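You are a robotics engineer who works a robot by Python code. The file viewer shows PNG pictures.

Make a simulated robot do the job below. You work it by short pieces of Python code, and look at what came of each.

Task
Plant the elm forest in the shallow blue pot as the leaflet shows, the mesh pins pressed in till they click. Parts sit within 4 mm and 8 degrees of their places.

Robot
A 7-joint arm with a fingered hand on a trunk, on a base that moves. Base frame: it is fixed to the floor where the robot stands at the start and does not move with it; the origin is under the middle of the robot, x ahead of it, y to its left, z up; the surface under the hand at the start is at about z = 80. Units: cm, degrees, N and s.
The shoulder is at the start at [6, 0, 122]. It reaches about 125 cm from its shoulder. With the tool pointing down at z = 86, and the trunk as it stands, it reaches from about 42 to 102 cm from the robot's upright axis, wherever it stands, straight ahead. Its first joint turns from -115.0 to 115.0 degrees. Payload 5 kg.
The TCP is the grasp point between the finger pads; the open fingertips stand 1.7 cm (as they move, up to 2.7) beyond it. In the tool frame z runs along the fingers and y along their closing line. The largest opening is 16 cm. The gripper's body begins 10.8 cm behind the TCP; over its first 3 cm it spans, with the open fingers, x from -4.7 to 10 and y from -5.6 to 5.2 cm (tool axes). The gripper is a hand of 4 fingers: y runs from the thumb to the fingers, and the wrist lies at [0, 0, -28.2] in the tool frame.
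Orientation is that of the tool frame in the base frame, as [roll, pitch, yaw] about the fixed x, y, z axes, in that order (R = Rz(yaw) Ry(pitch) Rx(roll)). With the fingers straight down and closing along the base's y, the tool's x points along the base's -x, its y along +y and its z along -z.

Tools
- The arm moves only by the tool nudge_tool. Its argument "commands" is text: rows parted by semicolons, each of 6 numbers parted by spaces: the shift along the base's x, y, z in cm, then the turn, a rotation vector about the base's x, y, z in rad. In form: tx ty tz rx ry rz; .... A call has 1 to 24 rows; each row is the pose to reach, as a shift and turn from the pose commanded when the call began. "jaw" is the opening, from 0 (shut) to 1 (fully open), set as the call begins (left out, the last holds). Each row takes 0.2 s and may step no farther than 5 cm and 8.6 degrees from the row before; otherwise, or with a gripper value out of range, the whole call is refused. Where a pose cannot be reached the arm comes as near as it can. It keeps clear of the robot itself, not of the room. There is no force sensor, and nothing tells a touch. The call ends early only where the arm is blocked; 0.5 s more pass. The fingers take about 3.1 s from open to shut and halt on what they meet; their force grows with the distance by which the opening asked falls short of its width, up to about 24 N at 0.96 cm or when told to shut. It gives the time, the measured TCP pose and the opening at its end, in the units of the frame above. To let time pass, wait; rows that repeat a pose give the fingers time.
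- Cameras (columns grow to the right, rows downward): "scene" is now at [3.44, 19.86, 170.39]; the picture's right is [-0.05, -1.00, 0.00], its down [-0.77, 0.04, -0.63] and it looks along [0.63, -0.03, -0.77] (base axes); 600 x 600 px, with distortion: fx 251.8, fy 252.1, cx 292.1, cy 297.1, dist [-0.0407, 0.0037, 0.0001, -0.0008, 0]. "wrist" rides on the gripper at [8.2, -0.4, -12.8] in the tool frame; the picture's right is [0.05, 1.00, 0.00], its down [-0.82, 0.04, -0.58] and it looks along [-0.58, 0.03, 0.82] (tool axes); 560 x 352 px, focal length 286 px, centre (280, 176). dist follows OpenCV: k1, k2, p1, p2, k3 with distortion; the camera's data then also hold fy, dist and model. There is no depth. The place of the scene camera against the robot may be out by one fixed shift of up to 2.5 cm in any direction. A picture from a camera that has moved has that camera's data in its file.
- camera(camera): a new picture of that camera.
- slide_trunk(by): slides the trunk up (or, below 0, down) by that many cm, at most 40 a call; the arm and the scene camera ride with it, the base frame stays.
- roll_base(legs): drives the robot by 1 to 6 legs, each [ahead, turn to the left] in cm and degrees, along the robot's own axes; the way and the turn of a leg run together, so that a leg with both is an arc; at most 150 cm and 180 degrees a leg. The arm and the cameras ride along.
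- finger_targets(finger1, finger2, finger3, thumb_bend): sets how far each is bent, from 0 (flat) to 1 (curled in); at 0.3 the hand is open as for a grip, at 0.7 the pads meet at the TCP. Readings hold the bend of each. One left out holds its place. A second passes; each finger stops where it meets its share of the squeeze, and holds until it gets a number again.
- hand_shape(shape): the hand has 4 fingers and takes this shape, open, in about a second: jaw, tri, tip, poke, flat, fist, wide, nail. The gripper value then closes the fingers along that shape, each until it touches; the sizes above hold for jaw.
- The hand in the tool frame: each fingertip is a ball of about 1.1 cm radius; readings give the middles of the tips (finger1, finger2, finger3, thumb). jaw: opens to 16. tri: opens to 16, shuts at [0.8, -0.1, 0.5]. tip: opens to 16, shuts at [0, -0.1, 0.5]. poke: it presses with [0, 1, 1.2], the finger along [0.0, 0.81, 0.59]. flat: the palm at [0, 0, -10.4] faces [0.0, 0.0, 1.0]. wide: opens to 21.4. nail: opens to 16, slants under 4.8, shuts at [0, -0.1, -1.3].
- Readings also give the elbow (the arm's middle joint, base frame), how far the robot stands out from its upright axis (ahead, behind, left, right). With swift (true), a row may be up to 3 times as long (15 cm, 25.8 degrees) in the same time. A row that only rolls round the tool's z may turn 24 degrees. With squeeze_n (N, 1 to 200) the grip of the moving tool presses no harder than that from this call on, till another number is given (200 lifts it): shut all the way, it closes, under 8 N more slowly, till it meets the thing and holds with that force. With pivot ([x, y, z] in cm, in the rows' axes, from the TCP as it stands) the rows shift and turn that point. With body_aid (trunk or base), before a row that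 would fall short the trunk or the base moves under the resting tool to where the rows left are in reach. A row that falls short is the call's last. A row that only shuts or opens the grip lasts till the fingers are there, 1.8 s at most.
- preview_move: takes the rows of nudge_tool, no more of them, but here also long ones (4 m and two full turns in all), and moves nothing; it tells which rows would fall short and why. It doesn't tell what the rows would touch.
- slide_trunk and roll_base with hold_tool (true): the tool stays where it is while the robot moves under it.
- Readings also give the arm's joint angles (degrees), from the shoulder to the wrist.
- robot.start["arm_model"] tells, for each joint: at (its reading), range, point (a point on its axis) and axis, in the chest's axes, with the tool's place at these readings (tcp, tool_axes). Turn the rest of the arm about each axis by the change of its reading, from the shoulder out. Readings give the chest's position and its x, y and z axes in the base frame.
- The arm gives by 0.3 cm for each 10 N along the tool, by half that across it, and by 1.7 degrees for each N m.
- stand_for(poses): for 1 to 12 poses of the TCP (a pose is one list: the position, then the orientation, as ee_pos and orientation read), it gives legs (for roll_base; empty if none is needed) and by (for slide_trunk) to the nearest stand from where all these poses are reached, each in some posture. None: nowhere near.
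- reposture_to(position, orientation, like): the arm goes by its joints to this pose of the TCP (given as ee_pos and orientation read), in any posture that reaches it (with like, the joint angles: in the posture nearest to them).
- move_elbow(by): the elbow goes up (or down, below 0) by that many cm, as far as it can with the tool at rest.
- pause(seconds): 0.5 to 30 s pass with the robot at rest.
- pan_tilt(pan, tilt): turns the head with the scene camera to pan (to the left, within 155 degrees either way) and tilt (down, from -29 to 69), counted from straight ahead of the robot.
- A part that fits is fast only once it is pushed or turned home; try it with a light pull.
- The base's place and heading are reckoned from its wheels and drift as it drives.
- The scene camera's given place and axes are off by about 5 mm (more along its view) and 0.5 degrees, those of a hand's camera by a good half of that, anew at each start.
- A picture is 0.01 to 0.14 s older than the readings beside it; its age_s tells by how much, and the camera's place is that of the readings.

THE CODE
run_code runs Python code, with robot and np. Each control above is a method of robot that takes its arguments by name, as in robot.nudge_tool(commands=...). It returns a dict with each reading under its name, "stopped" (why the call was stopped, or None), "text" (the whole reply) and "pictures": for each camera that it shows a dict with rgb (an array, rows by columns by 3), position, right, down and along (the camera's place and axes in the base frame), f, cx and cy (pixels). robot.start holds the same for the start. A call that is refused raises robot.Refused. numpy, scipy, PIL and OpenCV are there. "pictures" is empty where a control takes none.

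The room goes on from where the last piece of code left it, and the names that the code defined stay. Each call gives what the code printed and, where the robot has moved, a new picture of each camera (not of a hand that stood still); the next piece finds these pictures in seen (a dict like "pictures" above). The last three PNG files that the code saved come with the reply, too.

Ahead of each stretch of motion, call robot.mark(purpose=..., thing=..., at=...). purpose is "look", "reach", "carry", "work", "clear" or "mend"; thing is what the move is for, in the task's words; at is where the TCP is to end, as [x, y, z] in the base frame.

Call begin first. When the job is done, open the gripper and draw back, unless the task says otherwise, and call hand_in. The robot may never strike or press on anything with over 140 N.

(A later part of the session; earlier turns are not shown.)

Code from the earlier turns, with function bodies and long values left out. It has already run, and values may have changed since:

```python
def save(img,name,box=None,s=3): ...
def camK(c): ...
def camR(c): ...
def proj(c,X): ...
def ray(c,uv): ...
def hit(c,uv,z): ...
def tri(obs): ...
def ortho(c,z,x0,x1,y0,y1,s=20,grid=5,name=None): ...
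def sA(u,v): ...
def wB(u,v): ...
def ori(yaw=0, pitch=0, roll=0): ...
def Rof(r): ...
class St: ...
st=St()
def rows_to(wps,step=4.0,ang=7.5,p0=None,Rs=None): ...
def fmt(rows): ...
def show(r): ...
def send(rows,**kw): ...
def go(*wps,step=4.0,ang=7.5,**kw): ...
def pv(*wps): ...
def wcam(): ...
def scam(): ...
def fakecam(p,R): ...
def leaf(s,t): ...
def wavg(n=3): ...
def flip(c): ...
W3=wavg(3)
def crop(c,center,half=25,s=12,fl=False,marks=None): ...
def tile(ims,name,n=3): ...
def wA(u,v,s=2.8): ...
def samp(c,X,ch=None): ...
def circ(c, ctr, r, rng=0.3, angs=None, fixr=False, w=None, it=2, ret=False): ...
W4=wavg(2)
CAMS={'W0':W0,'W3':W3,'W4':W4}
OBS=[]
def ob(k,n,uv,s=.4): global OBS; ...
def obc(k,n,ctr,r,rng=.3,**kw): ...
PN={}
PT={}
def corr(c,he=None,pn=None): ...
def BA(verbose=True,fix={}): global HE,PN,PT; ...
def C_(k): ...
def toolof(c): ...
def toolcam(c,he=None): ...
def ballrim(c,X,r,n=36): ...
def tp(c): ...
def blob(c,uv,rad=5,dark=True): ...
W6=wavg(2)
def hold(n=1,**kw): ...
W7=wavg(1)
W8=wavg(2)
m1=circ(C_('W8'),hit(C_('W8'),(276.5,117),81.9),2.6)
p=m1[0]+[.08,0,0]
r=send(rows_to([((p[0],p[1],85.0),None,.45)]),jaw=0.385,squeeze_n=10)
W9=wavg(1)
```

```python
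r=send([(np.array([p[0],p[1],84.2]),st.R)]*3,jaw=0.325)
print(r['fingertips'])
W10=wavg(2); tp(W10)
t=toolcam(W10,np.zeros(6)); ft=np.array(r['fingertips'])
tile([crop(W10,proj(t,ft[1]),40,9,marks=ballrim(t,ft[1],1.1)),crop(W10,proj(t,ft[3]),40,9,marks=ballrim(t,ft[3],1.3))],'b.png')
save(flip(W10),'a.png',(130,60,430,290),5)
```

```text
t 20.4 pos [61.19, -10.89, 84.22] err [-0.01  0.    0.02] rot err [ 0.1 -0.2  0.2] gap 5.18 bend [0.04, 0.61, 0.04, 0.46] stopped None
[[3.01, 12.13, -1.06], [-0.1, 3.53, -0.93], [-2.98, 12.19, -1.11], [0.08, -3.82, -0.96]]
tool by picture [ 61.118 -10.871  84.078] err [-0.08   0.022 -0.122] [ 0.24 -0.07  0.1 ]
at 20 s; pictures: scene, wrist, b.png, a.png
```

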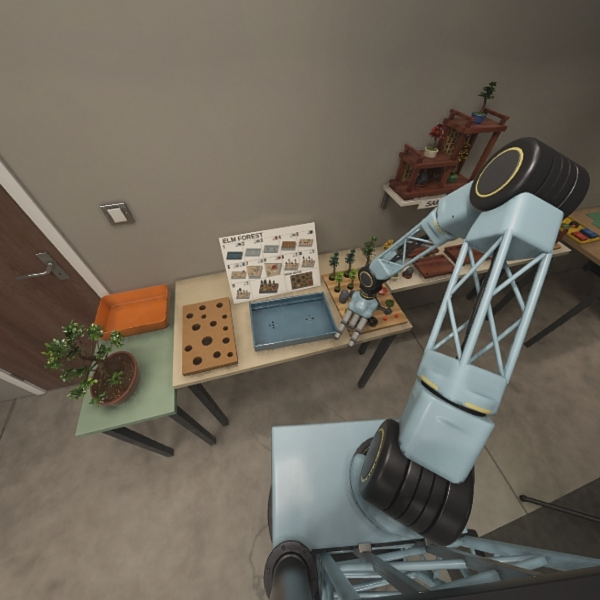

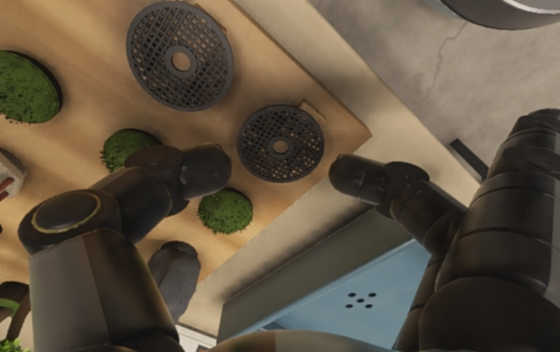

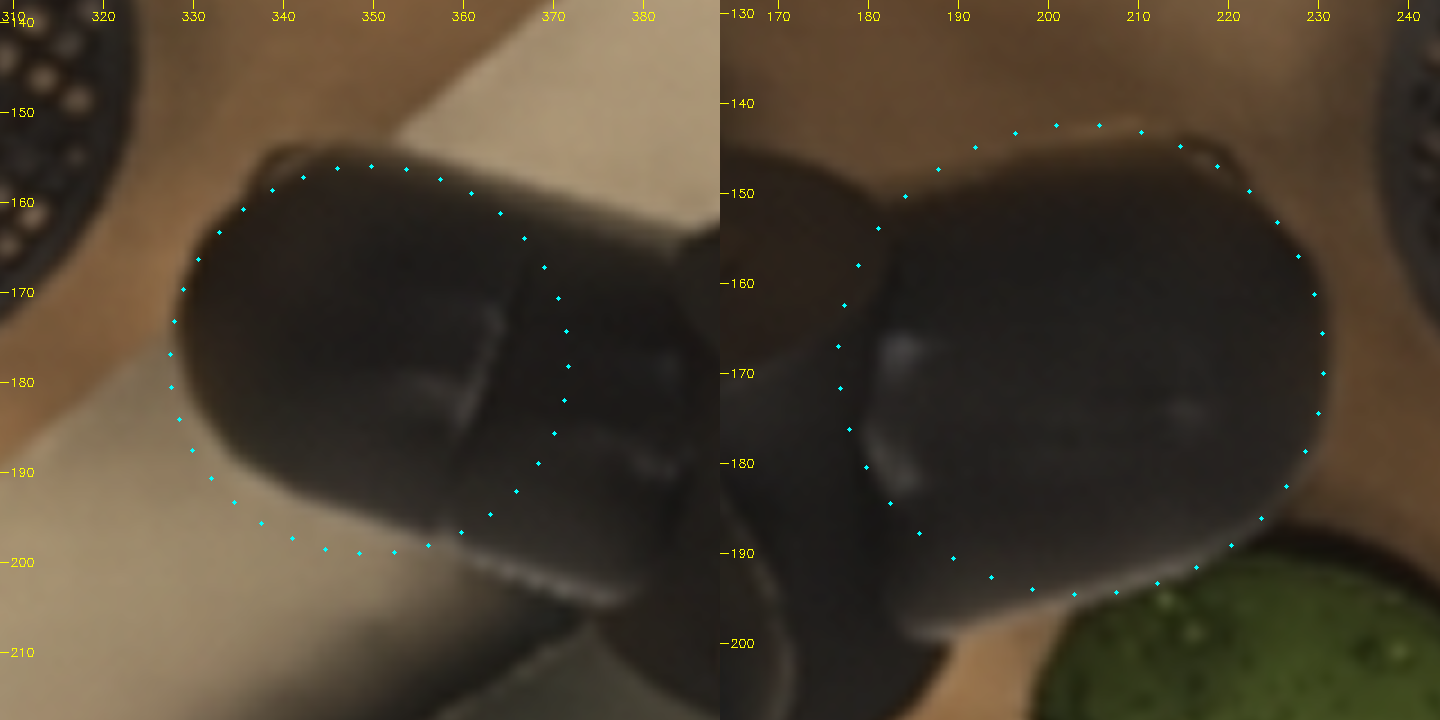

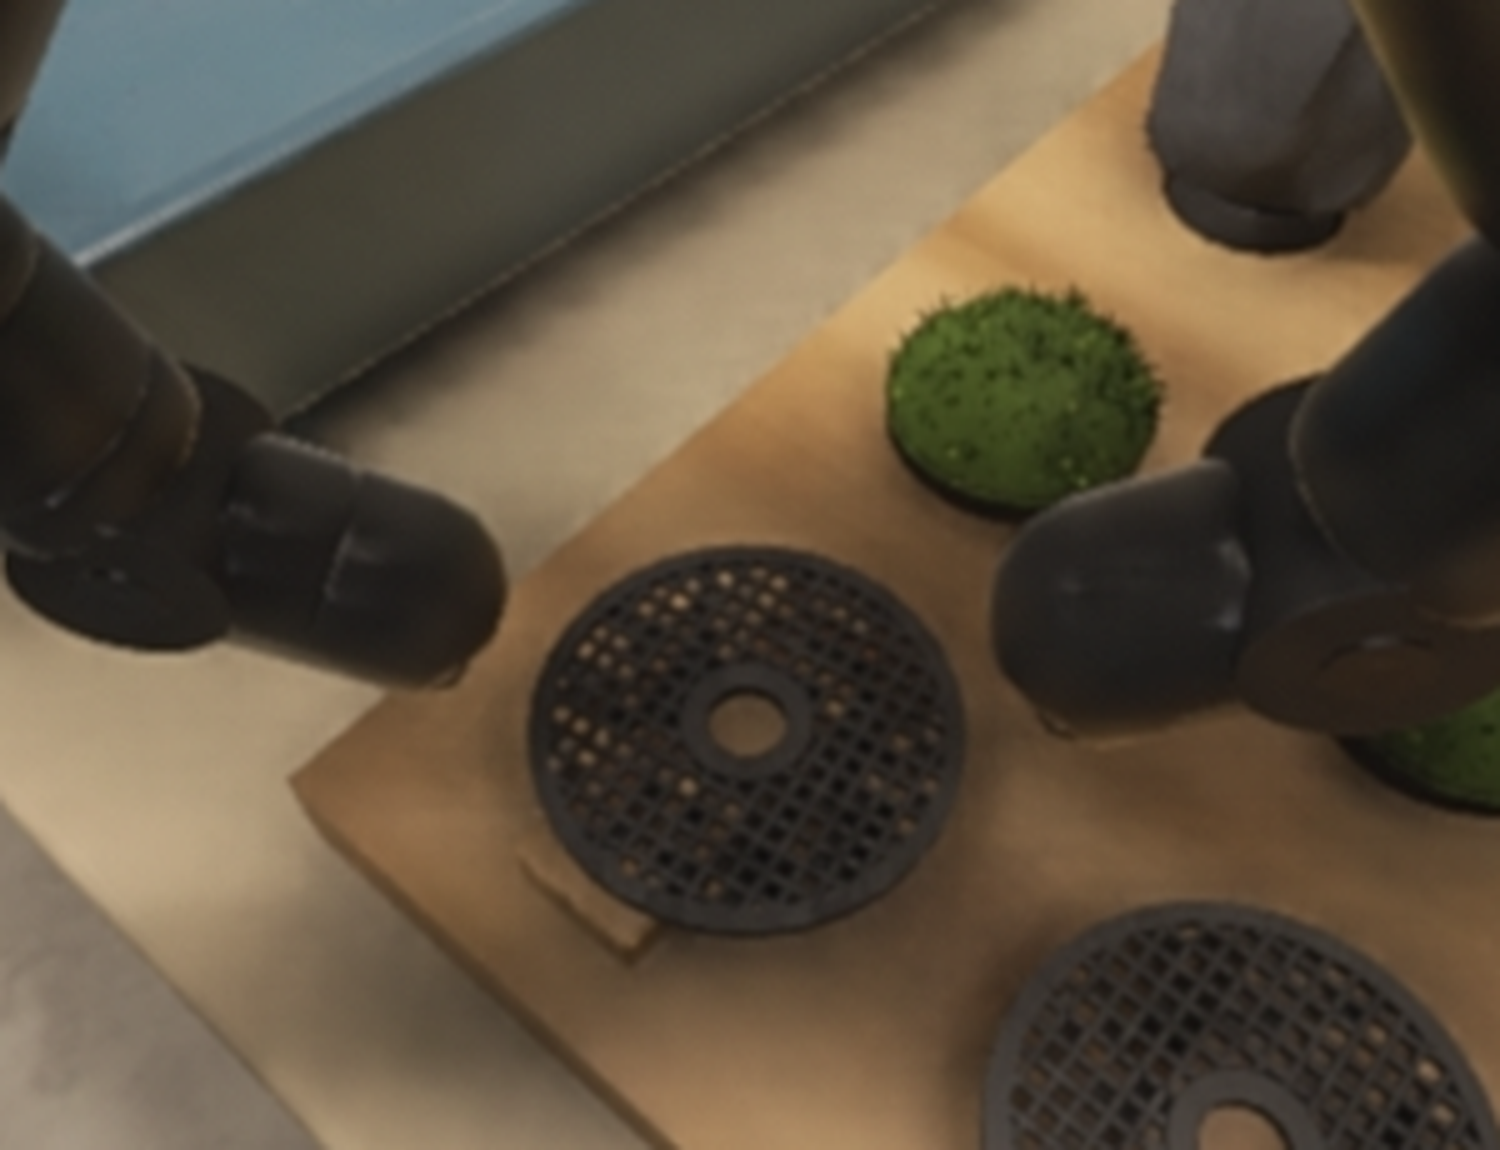

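```python
for c in (W9,W10): print(circ(c,[61.1,-10.85,82.05],2.6),circ(corr(c),[61.1,-10.85,81.9],2.6))
p=np.array([61.18,-10.88])
r=go(((p[0],p[1],82.4),ori(55),1.),((p[0],p[1],81.5),None,.5))
print(r['fingertips'])
W11=wavg(1); tp(W11)
save(flip(W11),'a.png',(130,60,430,290),5)
```

```text
(array([ 61.201, -10.831,  82.05 ]), np.float64(2.613764276233033), np.float64(0.015970727997189904)) (array([ 61.028, -10.947,  81.9  ]), np.float64(2.6331579172861637), np.float64(0.015182391347612123))
(array([ 61.243, -10.744,  82.05 ]), np.float64(2.627731984092948), np.float64(0.019892708268651083)) (array([ 61.071, -10.857,  81.9  ]), np.float64(2.648692721616692), np.float64(0.01568426333023898))
t 21.7 pos [61.36, -10.91, 81.81] err [ 0.18 -0.03  0.31] rot err [ 0.2 -0.1 -0.1] gap 5.14 bend [0.06, 0.6, 0.07, 0.43] stopped None
[[3.01, 11.77, -0.88], [0.04, 3.74, -0.87], [-3.07, 11.55, -0.8], [0.04, -3.81, -1.17]]
tool by picture [ 61.207 -10.794  81.704] err [0.027 0.086 0.204] [ 0.27  0.04 -0.11]
at 22 s; pictures: scene, wrist, a.png
```

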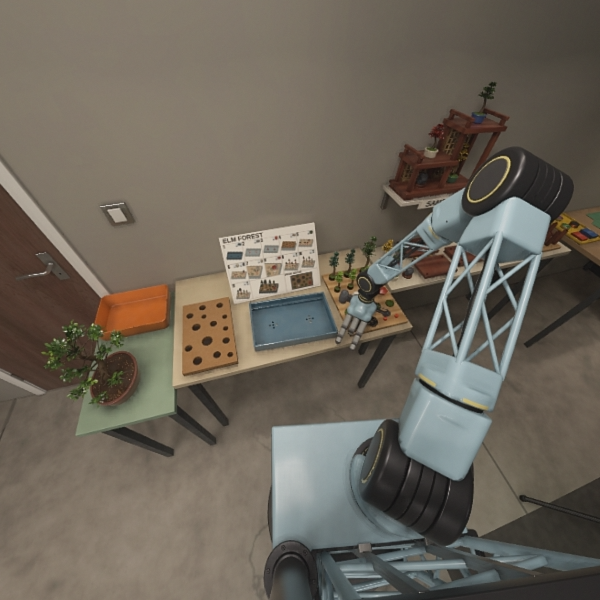

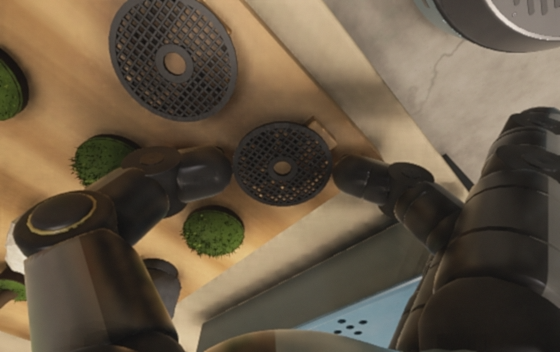

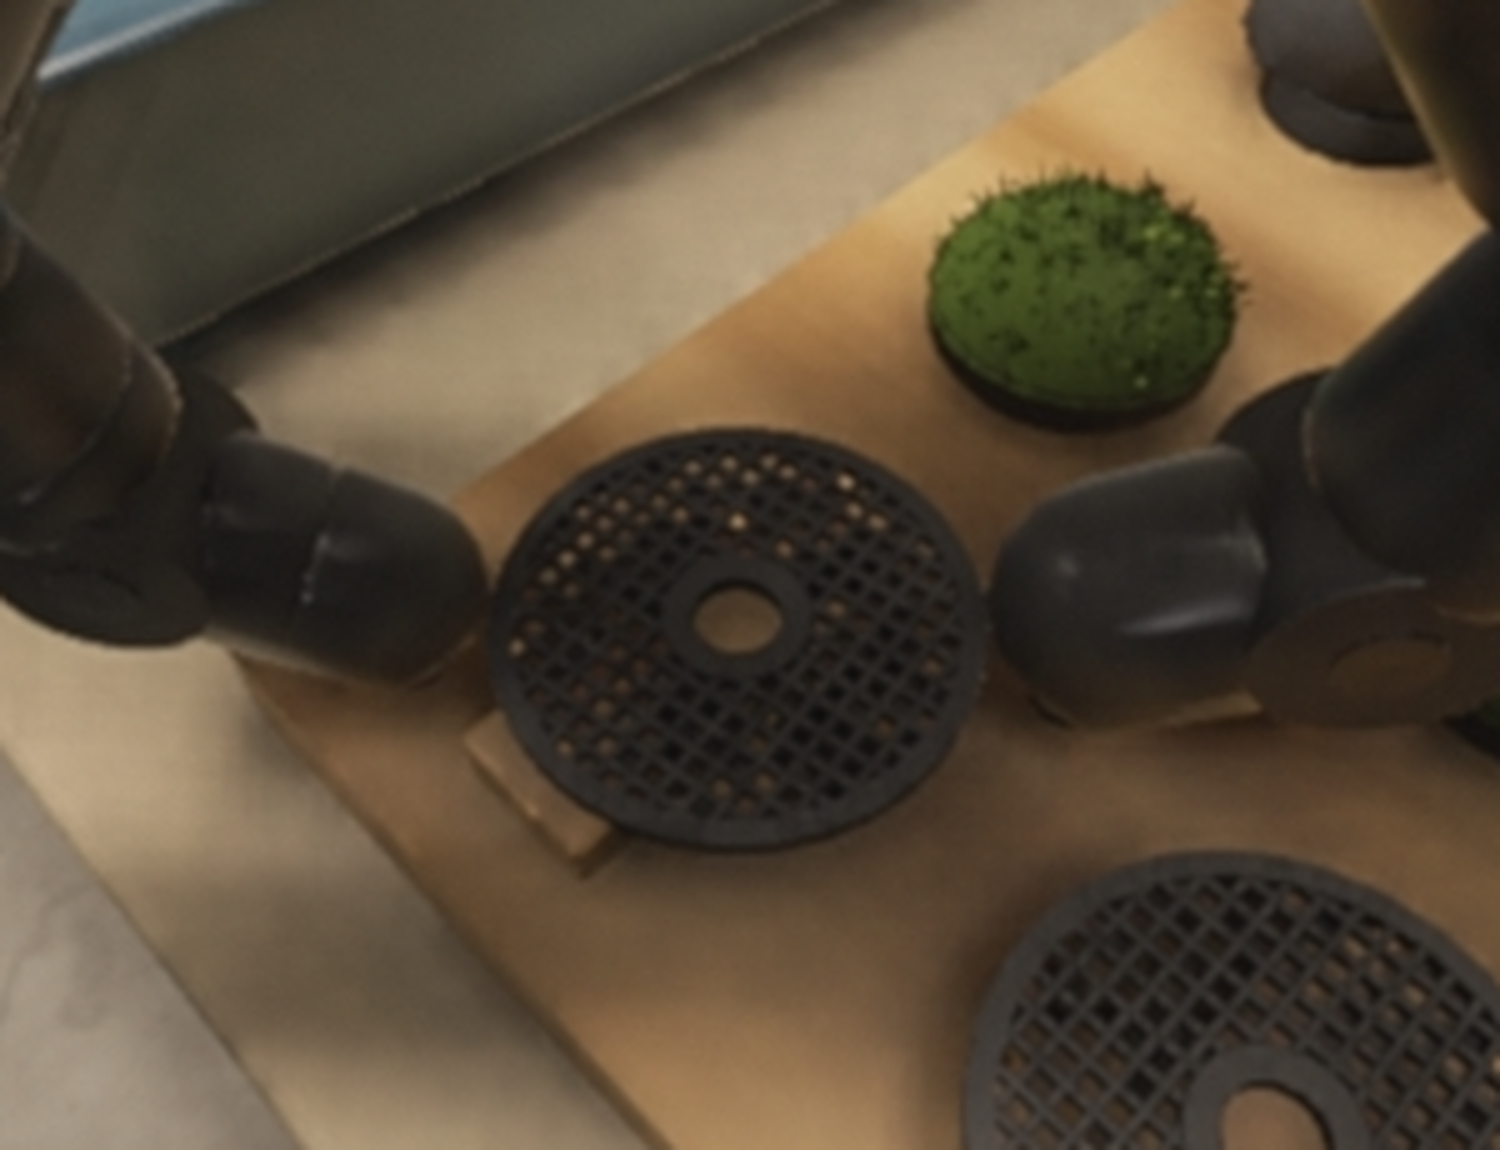

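```python
r=send([(np.array([p[0],p[1],81.35]),st.R)]*4,jaw=0,squeeze_n=5)
print(r['fingertips'])
W12=wavg(1); tp(W12)
save(flip(W12),'b.png',(130,60,430,290),4)
r=go(((p[0],p[1],83.0),None,.6))
print(r['fingertips'])
W13=wavg(1); tp(W13)
save(flip(W13),'a.png',(130,60,430,290),4)
```

```text
t 23.0 pos [61.27, -11.02, 81.59] err [ 0.09 -0.14  0.24] rot err [ 0.2 -0.1 -0.1] gap 4.66 bend [0.15, 0.64, 0.14, 0.46] stopped None
[[3.02, 10.68, -0.11], [0.04, 3.18, -1.26], [-3.0, 11.09, -0.39], [0.01, -3.58, -1.33]]
tool by picture [ 61.273 -10.965  81.38 ] err [ 0.093 -0.085  0.03 ] [ 0.2  -0.01 -0.07]
t 24.1 pos [61.42, -10.91, 83.07] err [ 0.24 -0.03  0.07] rot err [ 0.2 -0.1 -0.1] gap 4.6 bend [0.17, 0.63, 0.21, 0.46] stopped None
[[3.03, 10.56, 0.09], [0.0, 3.31, -1.19], [-3.09, 10.15, 0.21], [0.01, -3.58, -1.33]]
tool by picture [ 61.158 -10.817  83.033] err [-0.022  0.063  0.033] [ 0.25  0.04 -0.11]
at 24 s; pictures: scene, wrist, b.png, a.png
```

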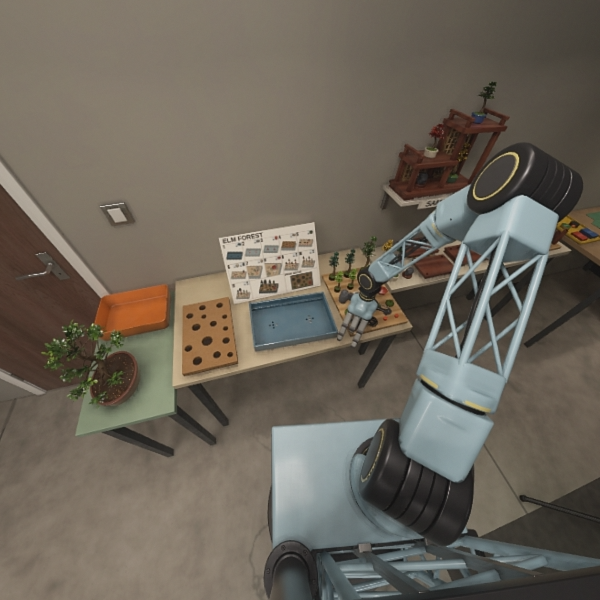

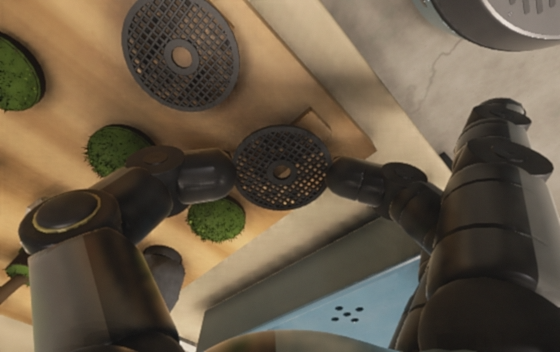

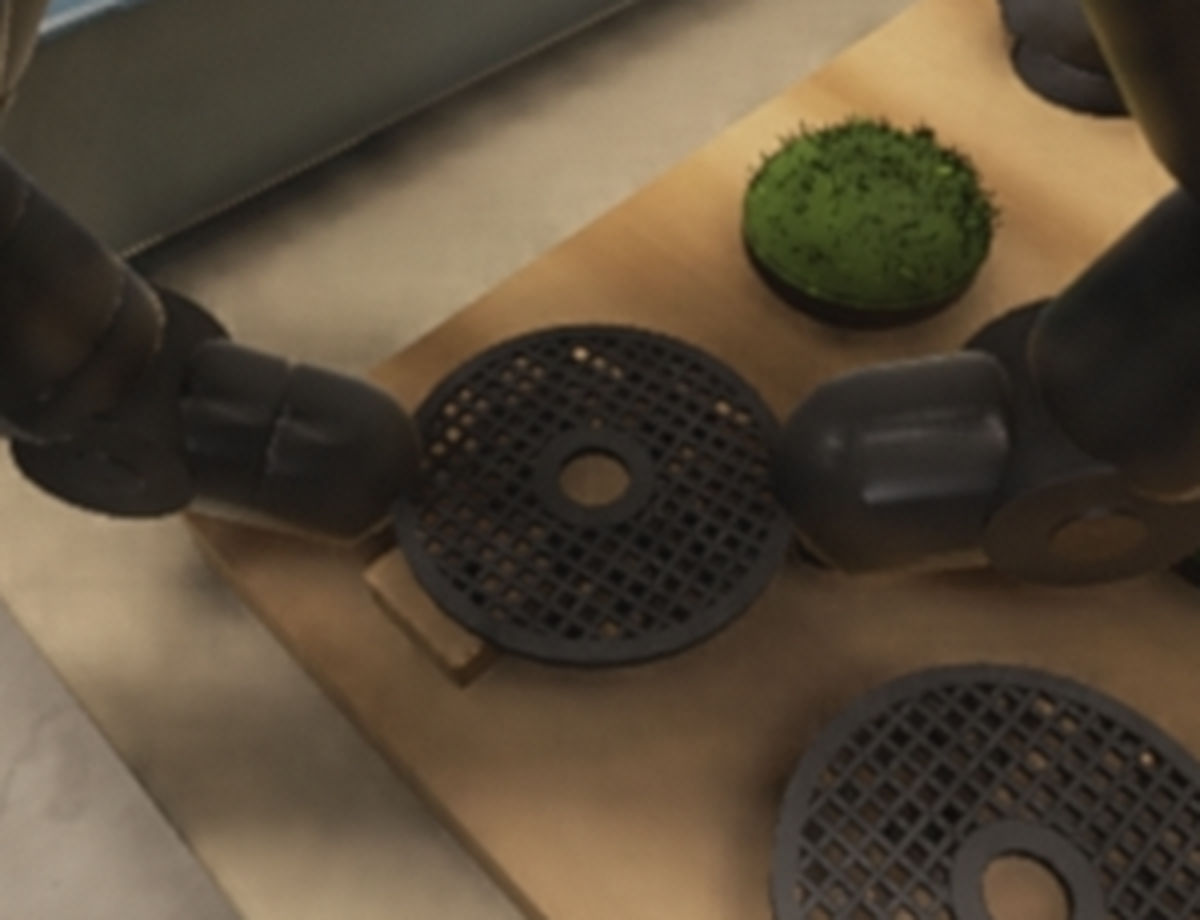

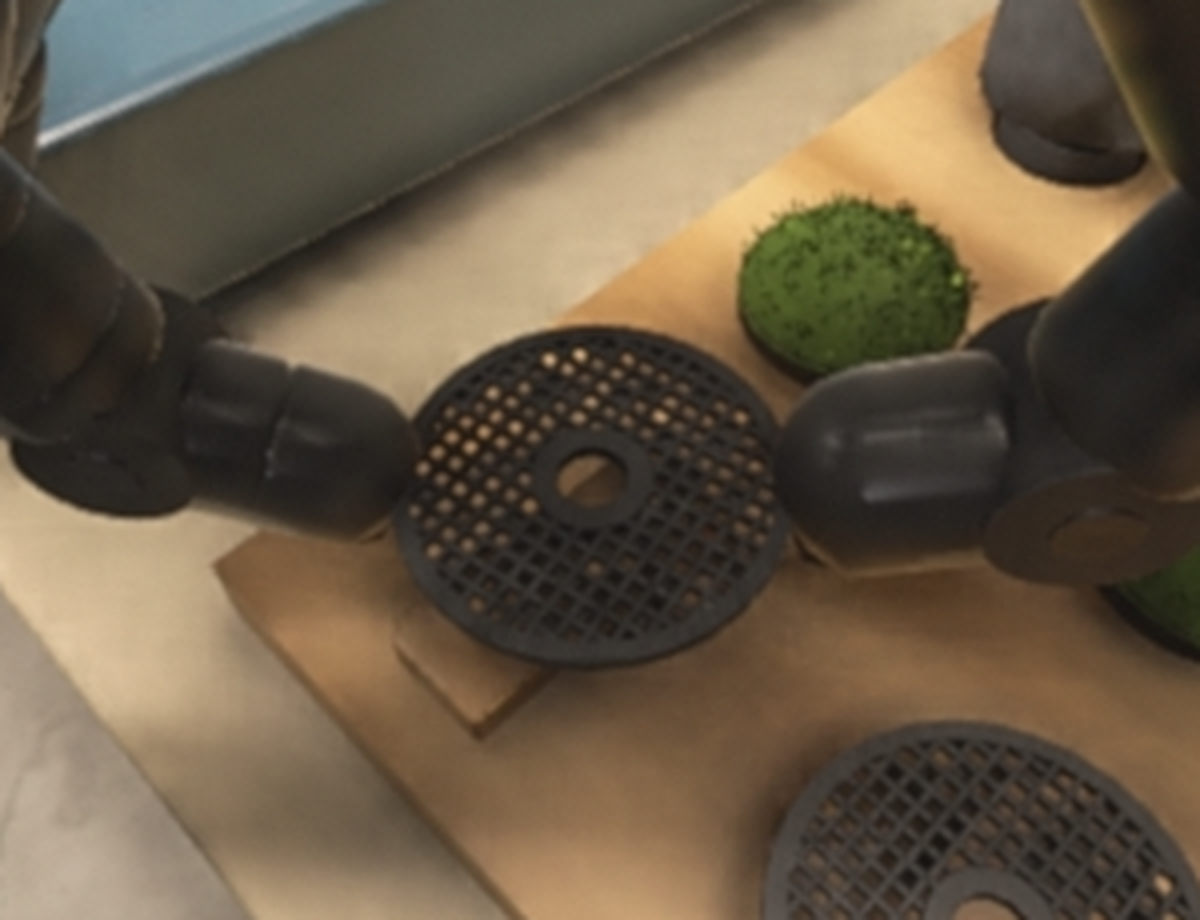

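```python
robot.mark(purpose='carry',thing='first mesh',at=[65.8,8.5,82])
r=go(((61.3,-10.5,86.5),None,1.8),((62.2,-6,88.3),ori(47),3),((65,5.5,88.3),ori(24),3),((65.8,8.5,85),ori(20),2.3))
print(r['fingertips'])
W14=wavg(2); tp(W14)
save(flip(W14),'a.png',None,2.8)
```

```text
t 26.6 pos [65.9, 8.38, 84.97] err [ 0.1  -0.12 -0.03] rot err [-0.2 -0.1  0.1] gap 4.6 bend [0.17, 0.63, 0.23, 0.46] stopped None
[[3.03, 10.56, 0.09], [0.0, 3.31, -1.19], [-3.03, 10.05, 0.2], [0.01, -3.58, -1.33]]
tool by picture [65.948  8.486 84.914] err [ 0.148 -0.014 -0.086] [-0.16  0.01  0.11]
at 27 s; pictures: scene, wrist, a.png
```

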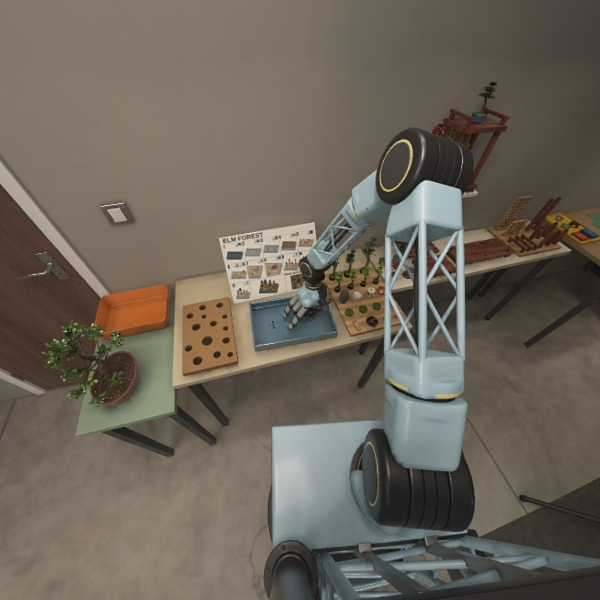

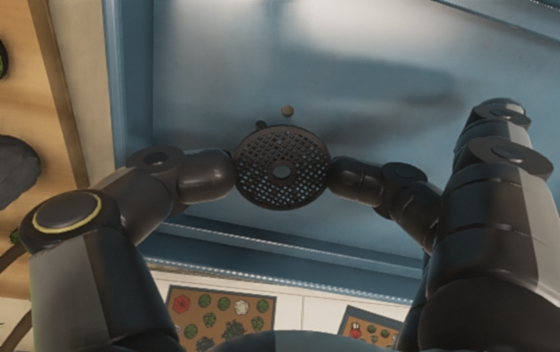

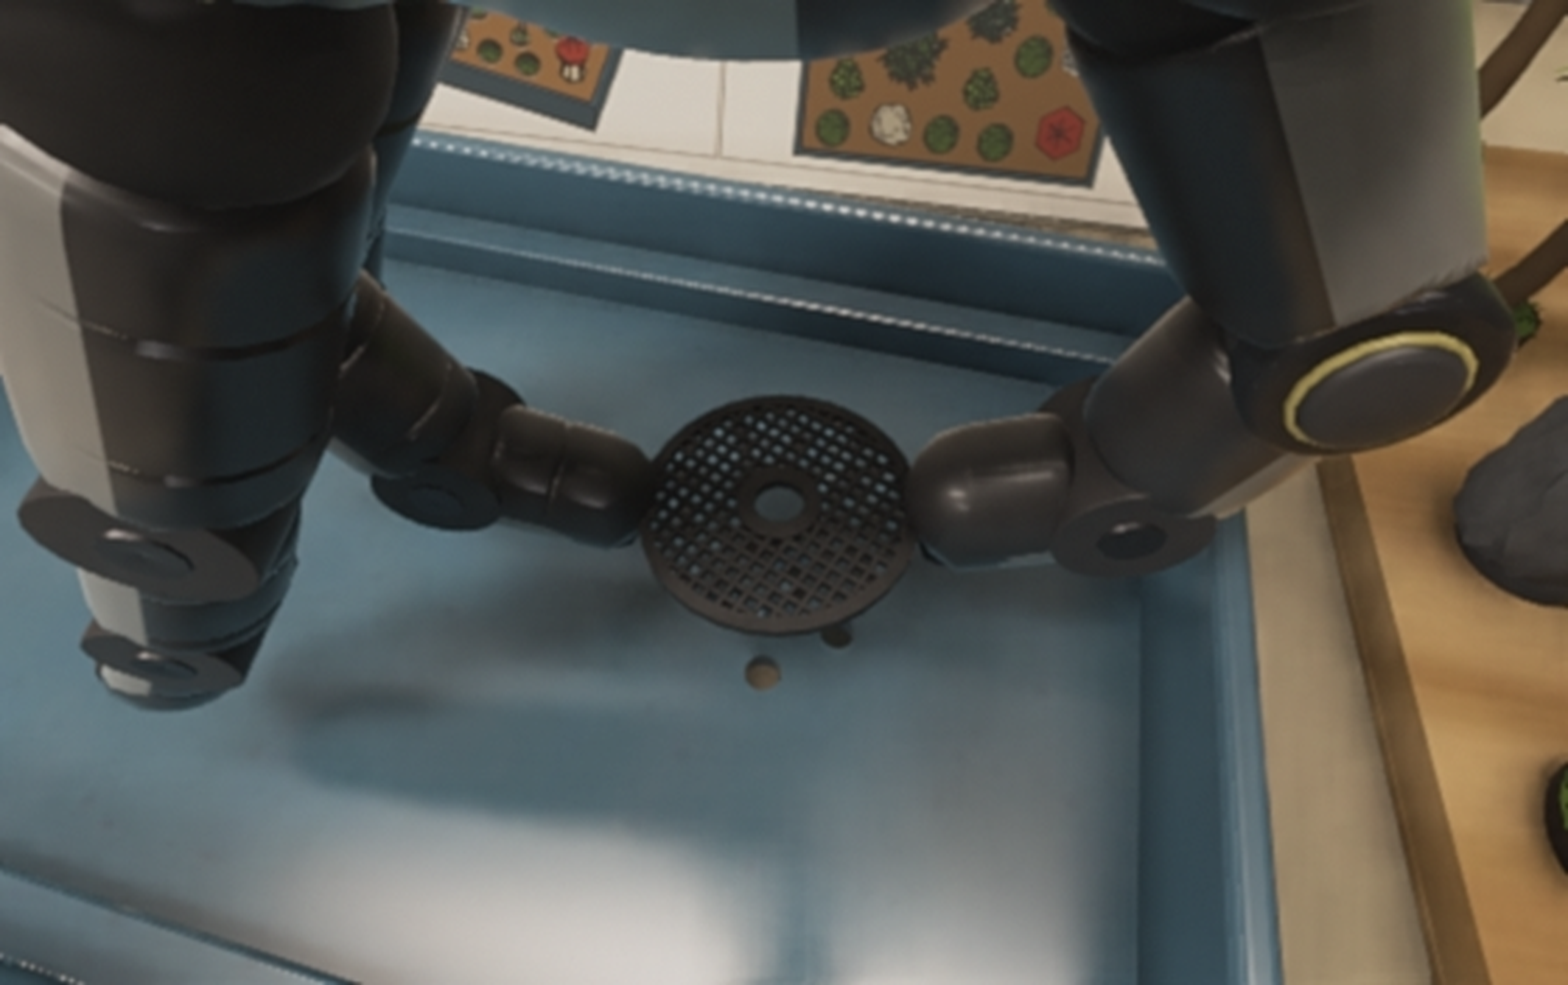

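```python
CAMS.update(W14=W14,W13=W13,W12=W12,W10=W10)
for k in ('W13','W12','W10'):
    obc(k,'mesh2',[62.25,-17.7,81.9],.43,.3)
    for n in ['dR','dRf','dRb','dRl','dRr']:
        p_=proj(C_(k),PT[n])
        if p_[1]<325 and k!='W12': ob(k,n,blob(CAMS[k],p_,6))
q=obc('W14','dRf',hit(C_('W14'),(287,110.5),80.75),.36,.15); print(q,PT['dRf'])
BA()
def inhand(c,ctr,r,rng=.3,**kw):
    t=toolcam(c); return circ(t,ctr,r,rng,**kw)
for z in (-.6,-.4,-.2):
    a=np.r_[np.arange(-60,61,6),np.arange(120,241,6)]
    print(z,inhand(W14,[0,0,z],2.6,angs=a),inhand(W14,[0,0,z],.43,.3))
for k,z in (('W12',81.9),): print(circ(C_(k),[61.1,-10.85,z],.43,.3),toolof(CAMS[k])[0])
save(flip(W14),'a.png',(210,130,350,260),9)
```

```text
(array([64.604,  8.378, 80.75 ]), np.float64(0.3446966762620177), np.float64(0.026217684890498277)) [64.34   8.369 80.687]
HE [ 0.01 -0.17 -0.13] [ 0.14 -0.02  0.14] sd [0.14 0.21 0.27] [0.15 0.15 0.2 ] rms 0.58
boardFL [56.47 -7.76 81.18] [0.13 0.16 0.37]
dR [65.76  8.5  80.71] [0.12 0.13 0.33]
dRb [67.14  8.69 80.72] [0.12 0.13 0.33]
dRf [64.37  8.3  80.72] [0.12 0.13 0.33]
dRl [65.56  9.89 80.71] [0.12 0.14 0.33]
dRr [65.95  7.11 80.71] [0.12 0.13 0.33]
leafBR [85.48  1.21 79.87] [0.26 0.17 0.39]
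mesh1 [ 60.74 -10.89  81.93] [0.12 0.12 0.33]
mesh2 [ 62.21 -17.78  81.86] [0.12 0.12 0.34]
potBRin [77.04  1.77 84.34] [0.16 0.13 0.35]
standB [ 58.45 -12.34  81.52] [0.13 0.15 0.43]
standT [ 58.45 -12.33  82.05] [0.13 0.15 0.44]
  outlier W7 mesh2 [-0.3  1. ]
-0.6 (array([ 0.099,  0.019, -0.6  ]), np.float64(2.660076358581576), np.float64(0.017836503970301454)) (array([ 0.118,  0.037, -0.6  ]), np.float64(0.40332699587821785), np.float64(0.02096701815825855))
-0.4 (array([-0.035,  0.029, -0.4  ]), np.float64(2.7035184921127704), np.float64(0.01862272261416198)) (array([ 0.031,  0.034, -0.4  ]), np.float64(0.4399891654052124), np.float64(0.01379885257749125))
-0.2 (array([-0.167,  0.037, -0.2  ]), np.float64(2.7509092942774425), np.float64(0.020336127380903957)) (array([-0.047,  0.043, -0.2  ]), np.float64(0.4839586505418385), np.float64(0.02702283110831788))
(array([ 61.22, -10.93,  81.9 ]), np.float64(0.4137376911236173), np.float64(0.013007452688793442)) [ 61.273 -10.965  81.38 ]
at 27 s; pictures: a.png
```

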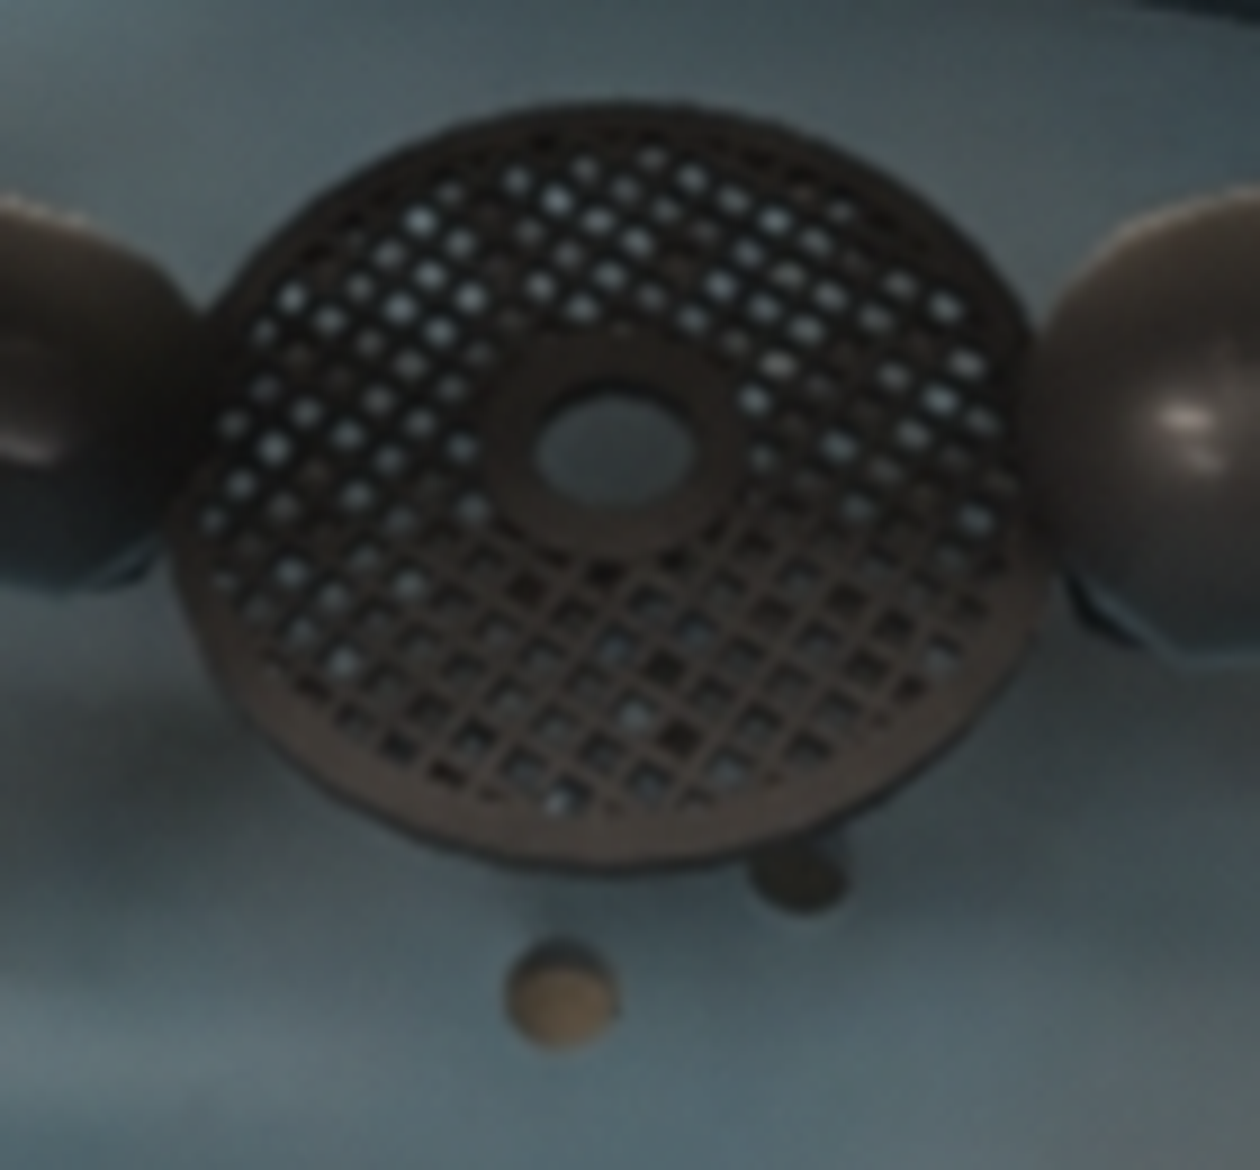

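```python
r=go(((65.82,8.55,82.6),None,1.3),((65.82,8.55,81.7),None,.5))
print(r['fingertips'])
W15=wavg(3); tp(W15)
c=corr(W15); mk=proj(c,[PT[n] for n in ['dR','dRf','dRb','dRl','dRr']])
tile([crop(W15,(282,165),55,12,marks=mk)],'a.png')
print(inhand(W15,[0,0,-.65],2.6,angs=a))
```

```text
t 27.7 pos [65.89, 8.38, 81.92] err [ 0.07 -0.17  0.22] rot err [0.7 0.1 0.2] gap 4.6 bend [0.16, 0.63, 0.23, 0.46] stopped None
[[2.97, 10.5, 0.0], [0.0, 3.31, -1.19], [-3.0, 10.03, 0.13], [0.01, -3.58, -1.33]]
tool by picture [65.869  8.358 81.918] err [ 0.049 -0.192  0.218] [0.87 0.05 0.27]
(array([ 0.053, -0.001, -0.65 ]), np.float64(2.5877964896781696), np.float64(0.01804147810268697))
at 28 s; pictures: scene, wrist, a.png
```

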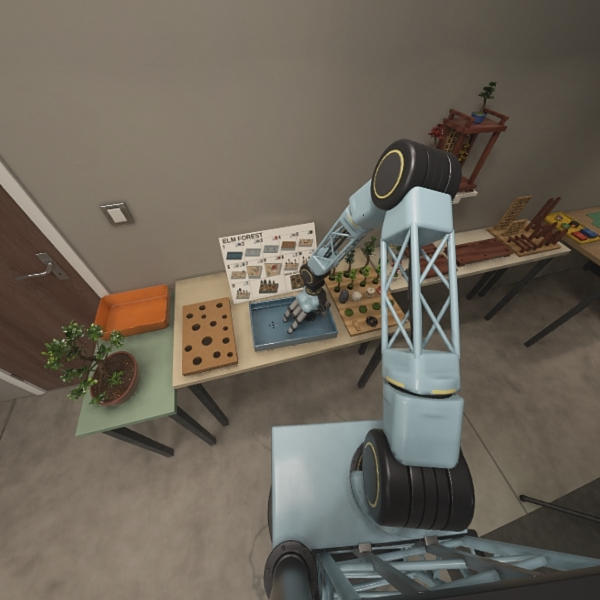

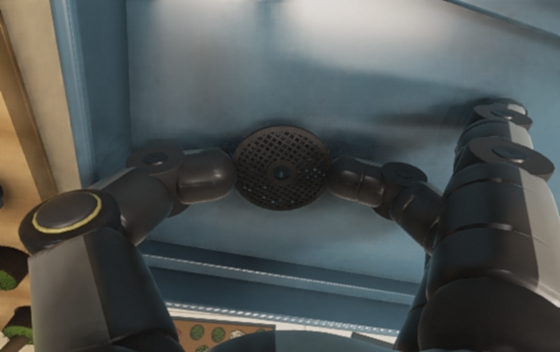

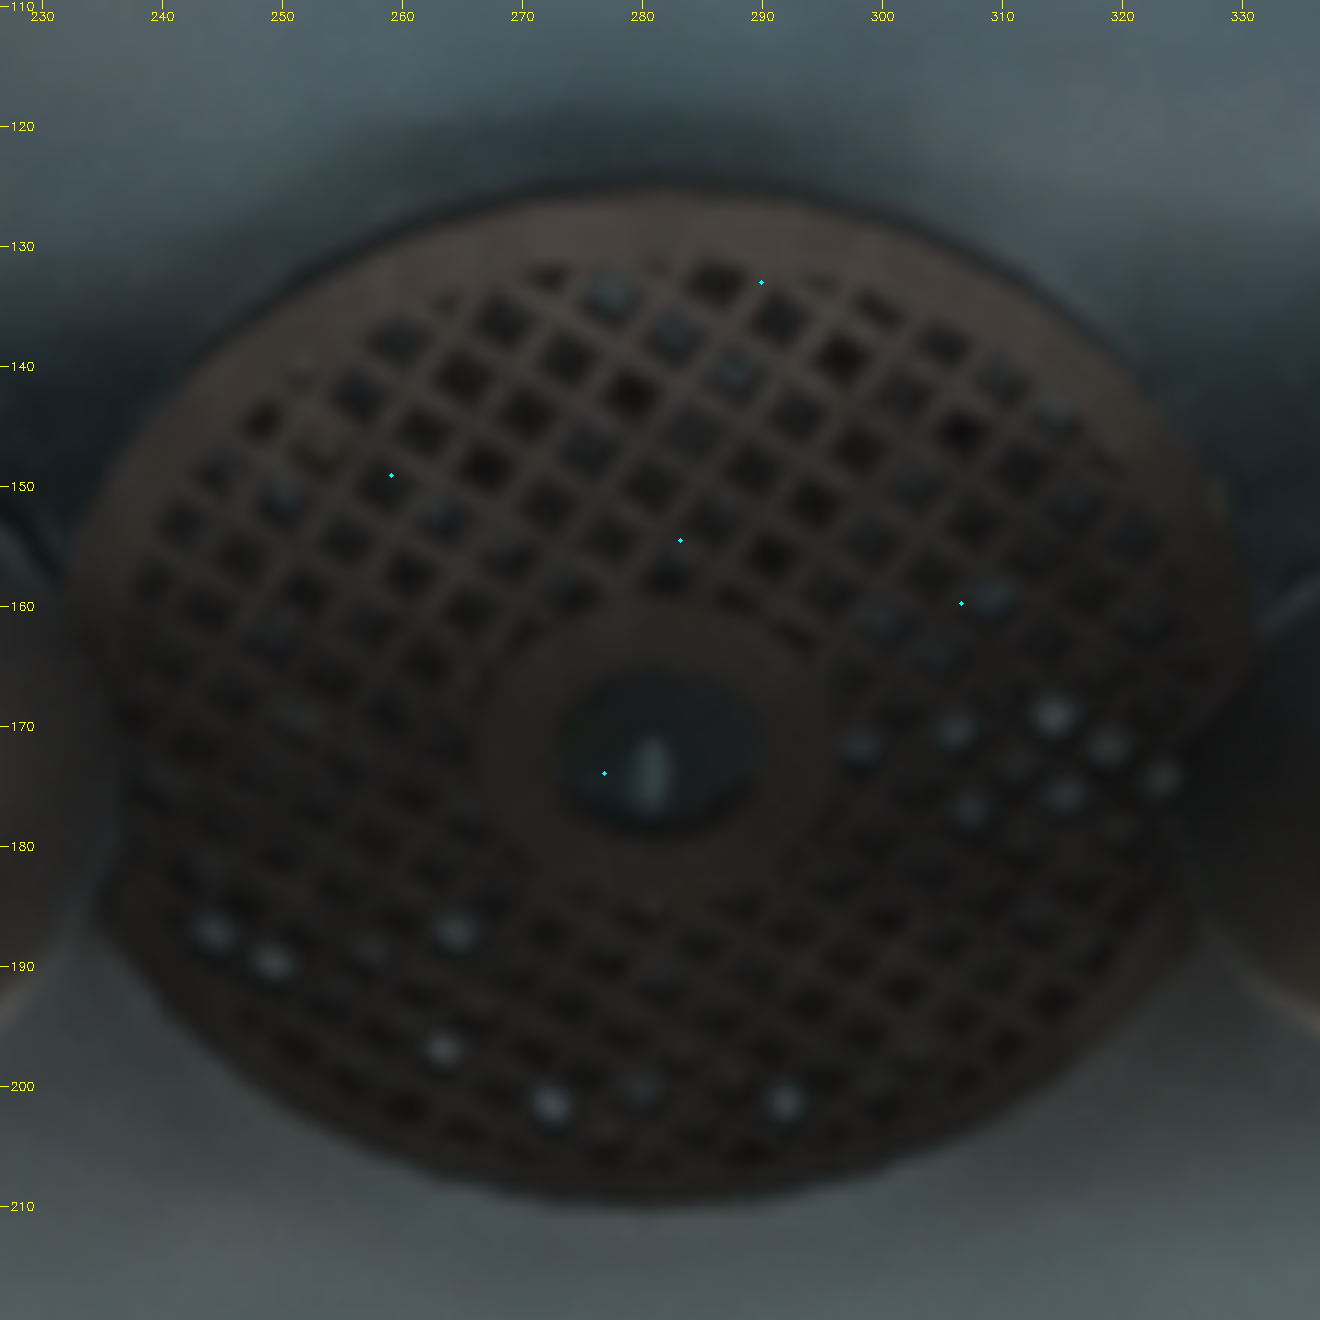

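```python
r=robot.finger_targets(finger1=0,finger3=0); show(r); print(r['fingertips'])
W16=wavg(3); tp(W16)
c=corr(W16); mk=proj(c,[PT[n] for n in ['dR','dRf','dRb','dRl','dRr']])
def gam(c,g=.55):
    d=dict(c); d['rgb']=(255*(c['rgb']/255.)**g).astype(np.uint8); return d
tile([crop(gam(W16),(282,165),55,10,marks=mk)],'a.png')
print(inhand(W16,[0,0,-.65],2.6,angs=a))
```

```text
t 29.0 pos [65.87, 8.44, 81.72] err [ 0.05 -0.11  0.02] rot err [-0.   0.1  0.2] gap 13.61 bend [0.13, 0.64, 0.12, 0.46] stopped None
[[3.03, 11.18, -0.42], [0.05, 3.24, -1.21], [-3.03, 11.32, -0.59], [0.01, -3.58, -1.33]]
tool by picture [65.868  8.475 81.956] err [ 0.048 -0.075  0.256] [ 0.1  -0.12  0.27]
(array([ 0.094,  0.006, -0.65 ]), np.float64(2.608460188191259), np.float64(0.010119000701481529))
at 29 s; pictures: scene, wrist, a.png
```

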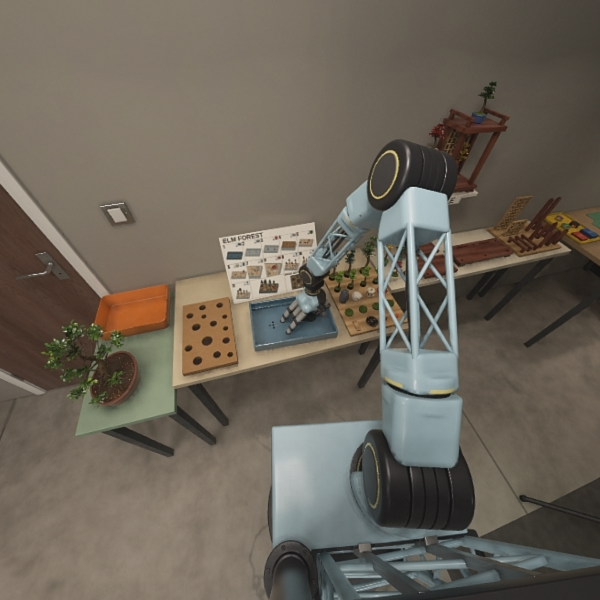

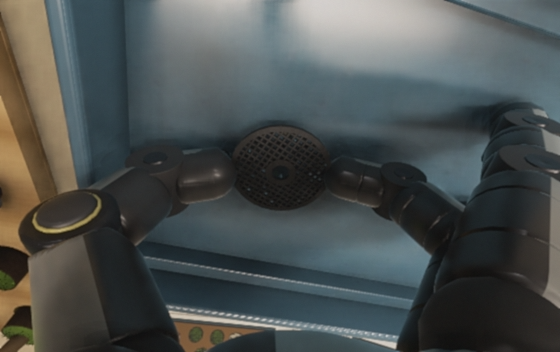

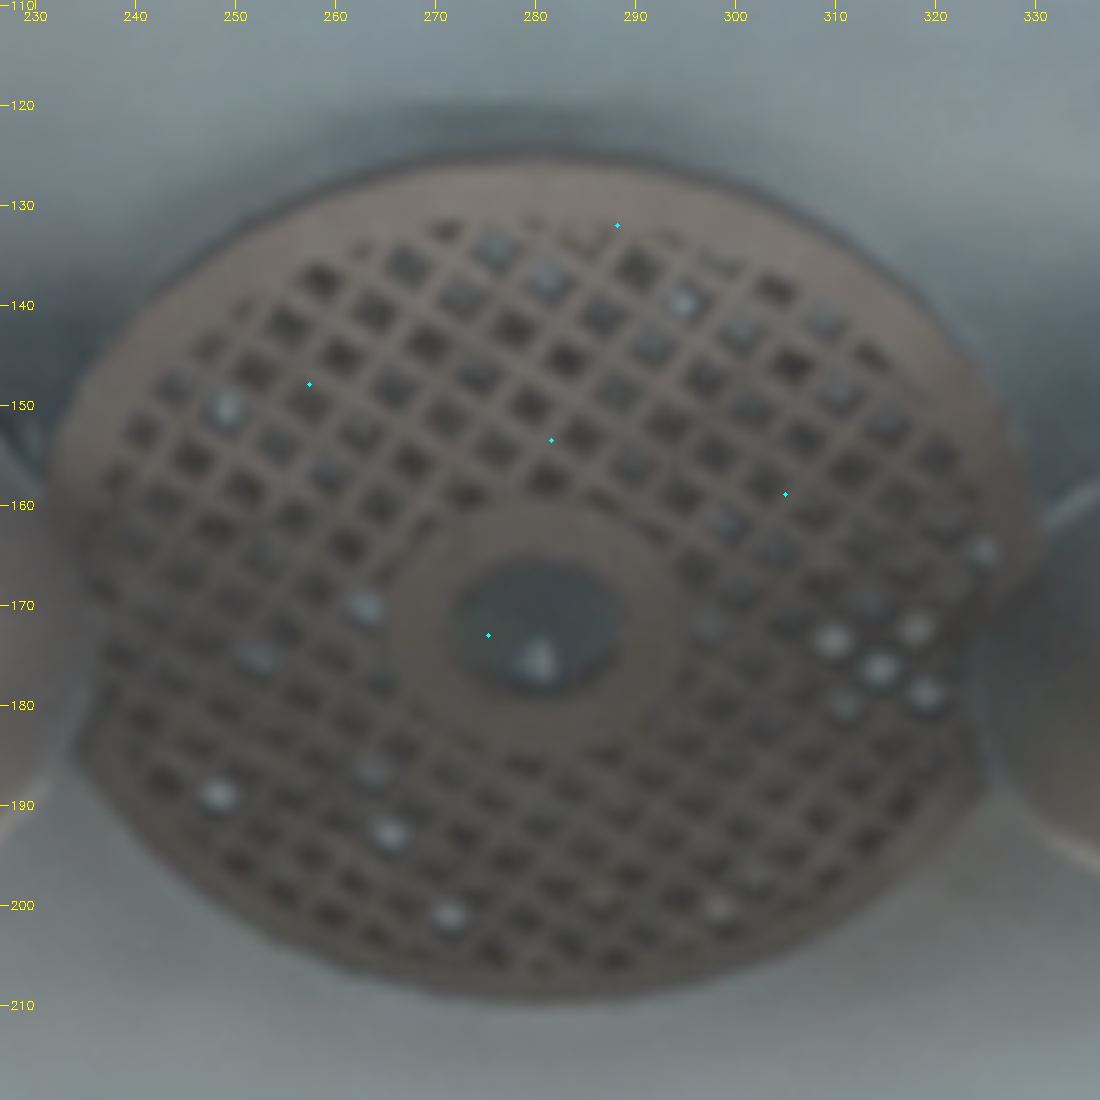

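```python
print(st.last['shape'])
print(hit(corr(W14),(287.1,111.1),80.72),PT['dRf'],PN['W14'][:3],np.degrees(PN['W14'][3:]))
print([o for o in OBS if o[0]=='W14'])
mk=proj(corr(W14),[PT[n] for n in ['dR','dRf','dRb','dRl','dRr']])
A=np.radians(np.arange(0,360,30)); ring=lambda X,r:np.array(X)+r*np.c_[np.cos(A),np.sin(A),0*A]
tile([crop(gam(W14),(275,118),25,20,marks=np.r_[mk,proj(corr(W14),ring(PT['dRf'],.37)),proj(corr(W14),ring(PT['dRr'],.37))])],'a.png')
```

```text
nail
[64.455  8.298 80.72 ] [64.366  8.3   80.717] [ 0.006 -0.005 -0.001] [0.006 0.007 0.002]
[('W14', 'dRf', array([287.536, 109.962]), 0.3)]
at 29 s; pictures: a.png
```

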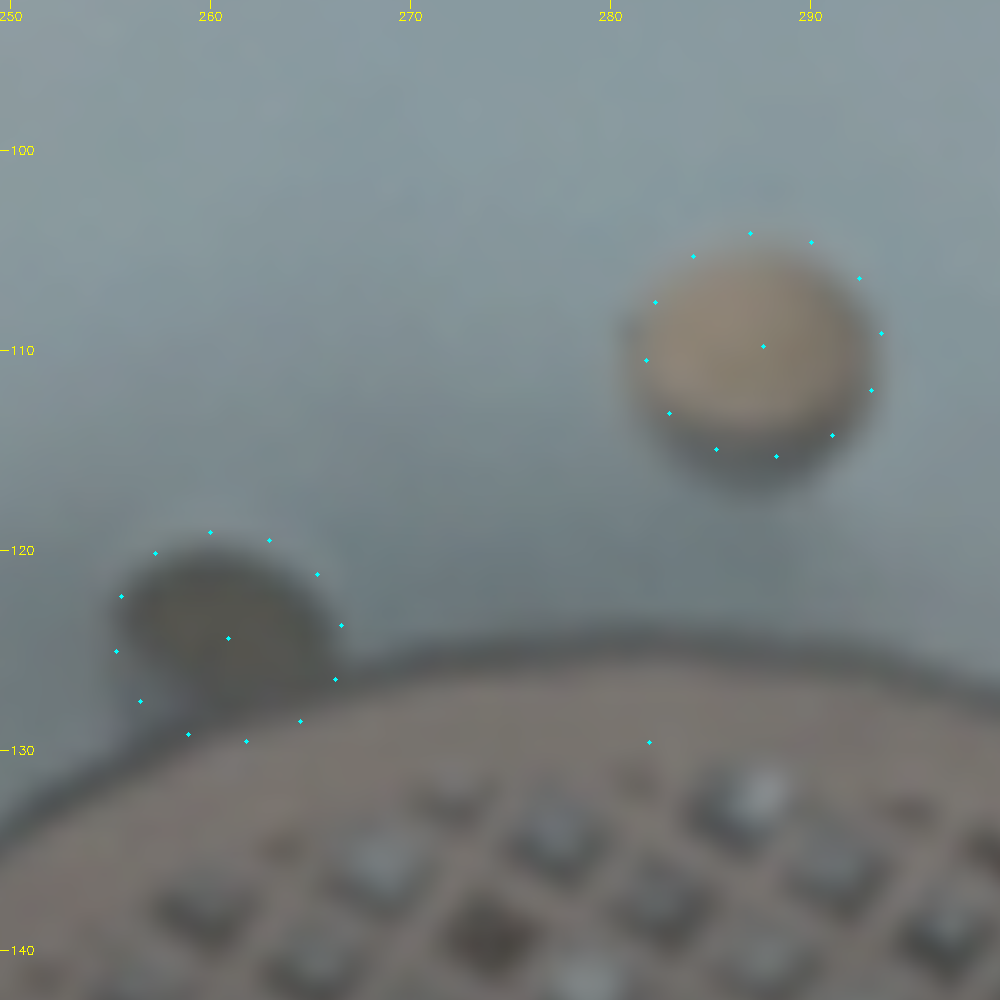

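```python
ob('W14','dRf',(287.1,111.0),.3)
r=go(((65.88,8.61,81.05),None,.4))
print(r['fingertips'])
W17=wavg(4); tp(W17)
q=inhand(W17,[0,0,-.65],2.6,angs=a); print(q); P_,R_=toolof(W17); print(P_+R_.apply(q[0]))
dloc=np.array([.09,0,0])
mk=proj(corr(W17),np.r_[[PT[n]+dloc for n in ['dR','dRf','dRb','dRl','dRr']],ring(PT['dR']+dloc,.39)])
tile([crop(gam(W17),(282,165),35,14,marks=mk)],'a.png')
```

```text
t 29.9 pos [66.0, 8.49, 81.27] err [ 0.12 -0.12  0.22] rot err [0.7 0.4 0.4] gap 13.81 bend [0.1, 0.64, 0.04, 0.46] stopped None
[[2.97, 11.39, -0.6], [0.05, 3.24, -1.21], [-3.05, 12.17, -1.3], [0.01, -3.58, -1.33]]
tool by picture [65.973  8.643 81.175] err [0.093 0.033 0.125] [0.81 0.36 0.41]
(array([ 0.093,  0.007, -0.65 ]), np.float64(2.609739075950559), np.float64(0.01497961709992568))
[65.887  8.607 81.825]
at 30 s; pictures: scene, wrist, a.png
```

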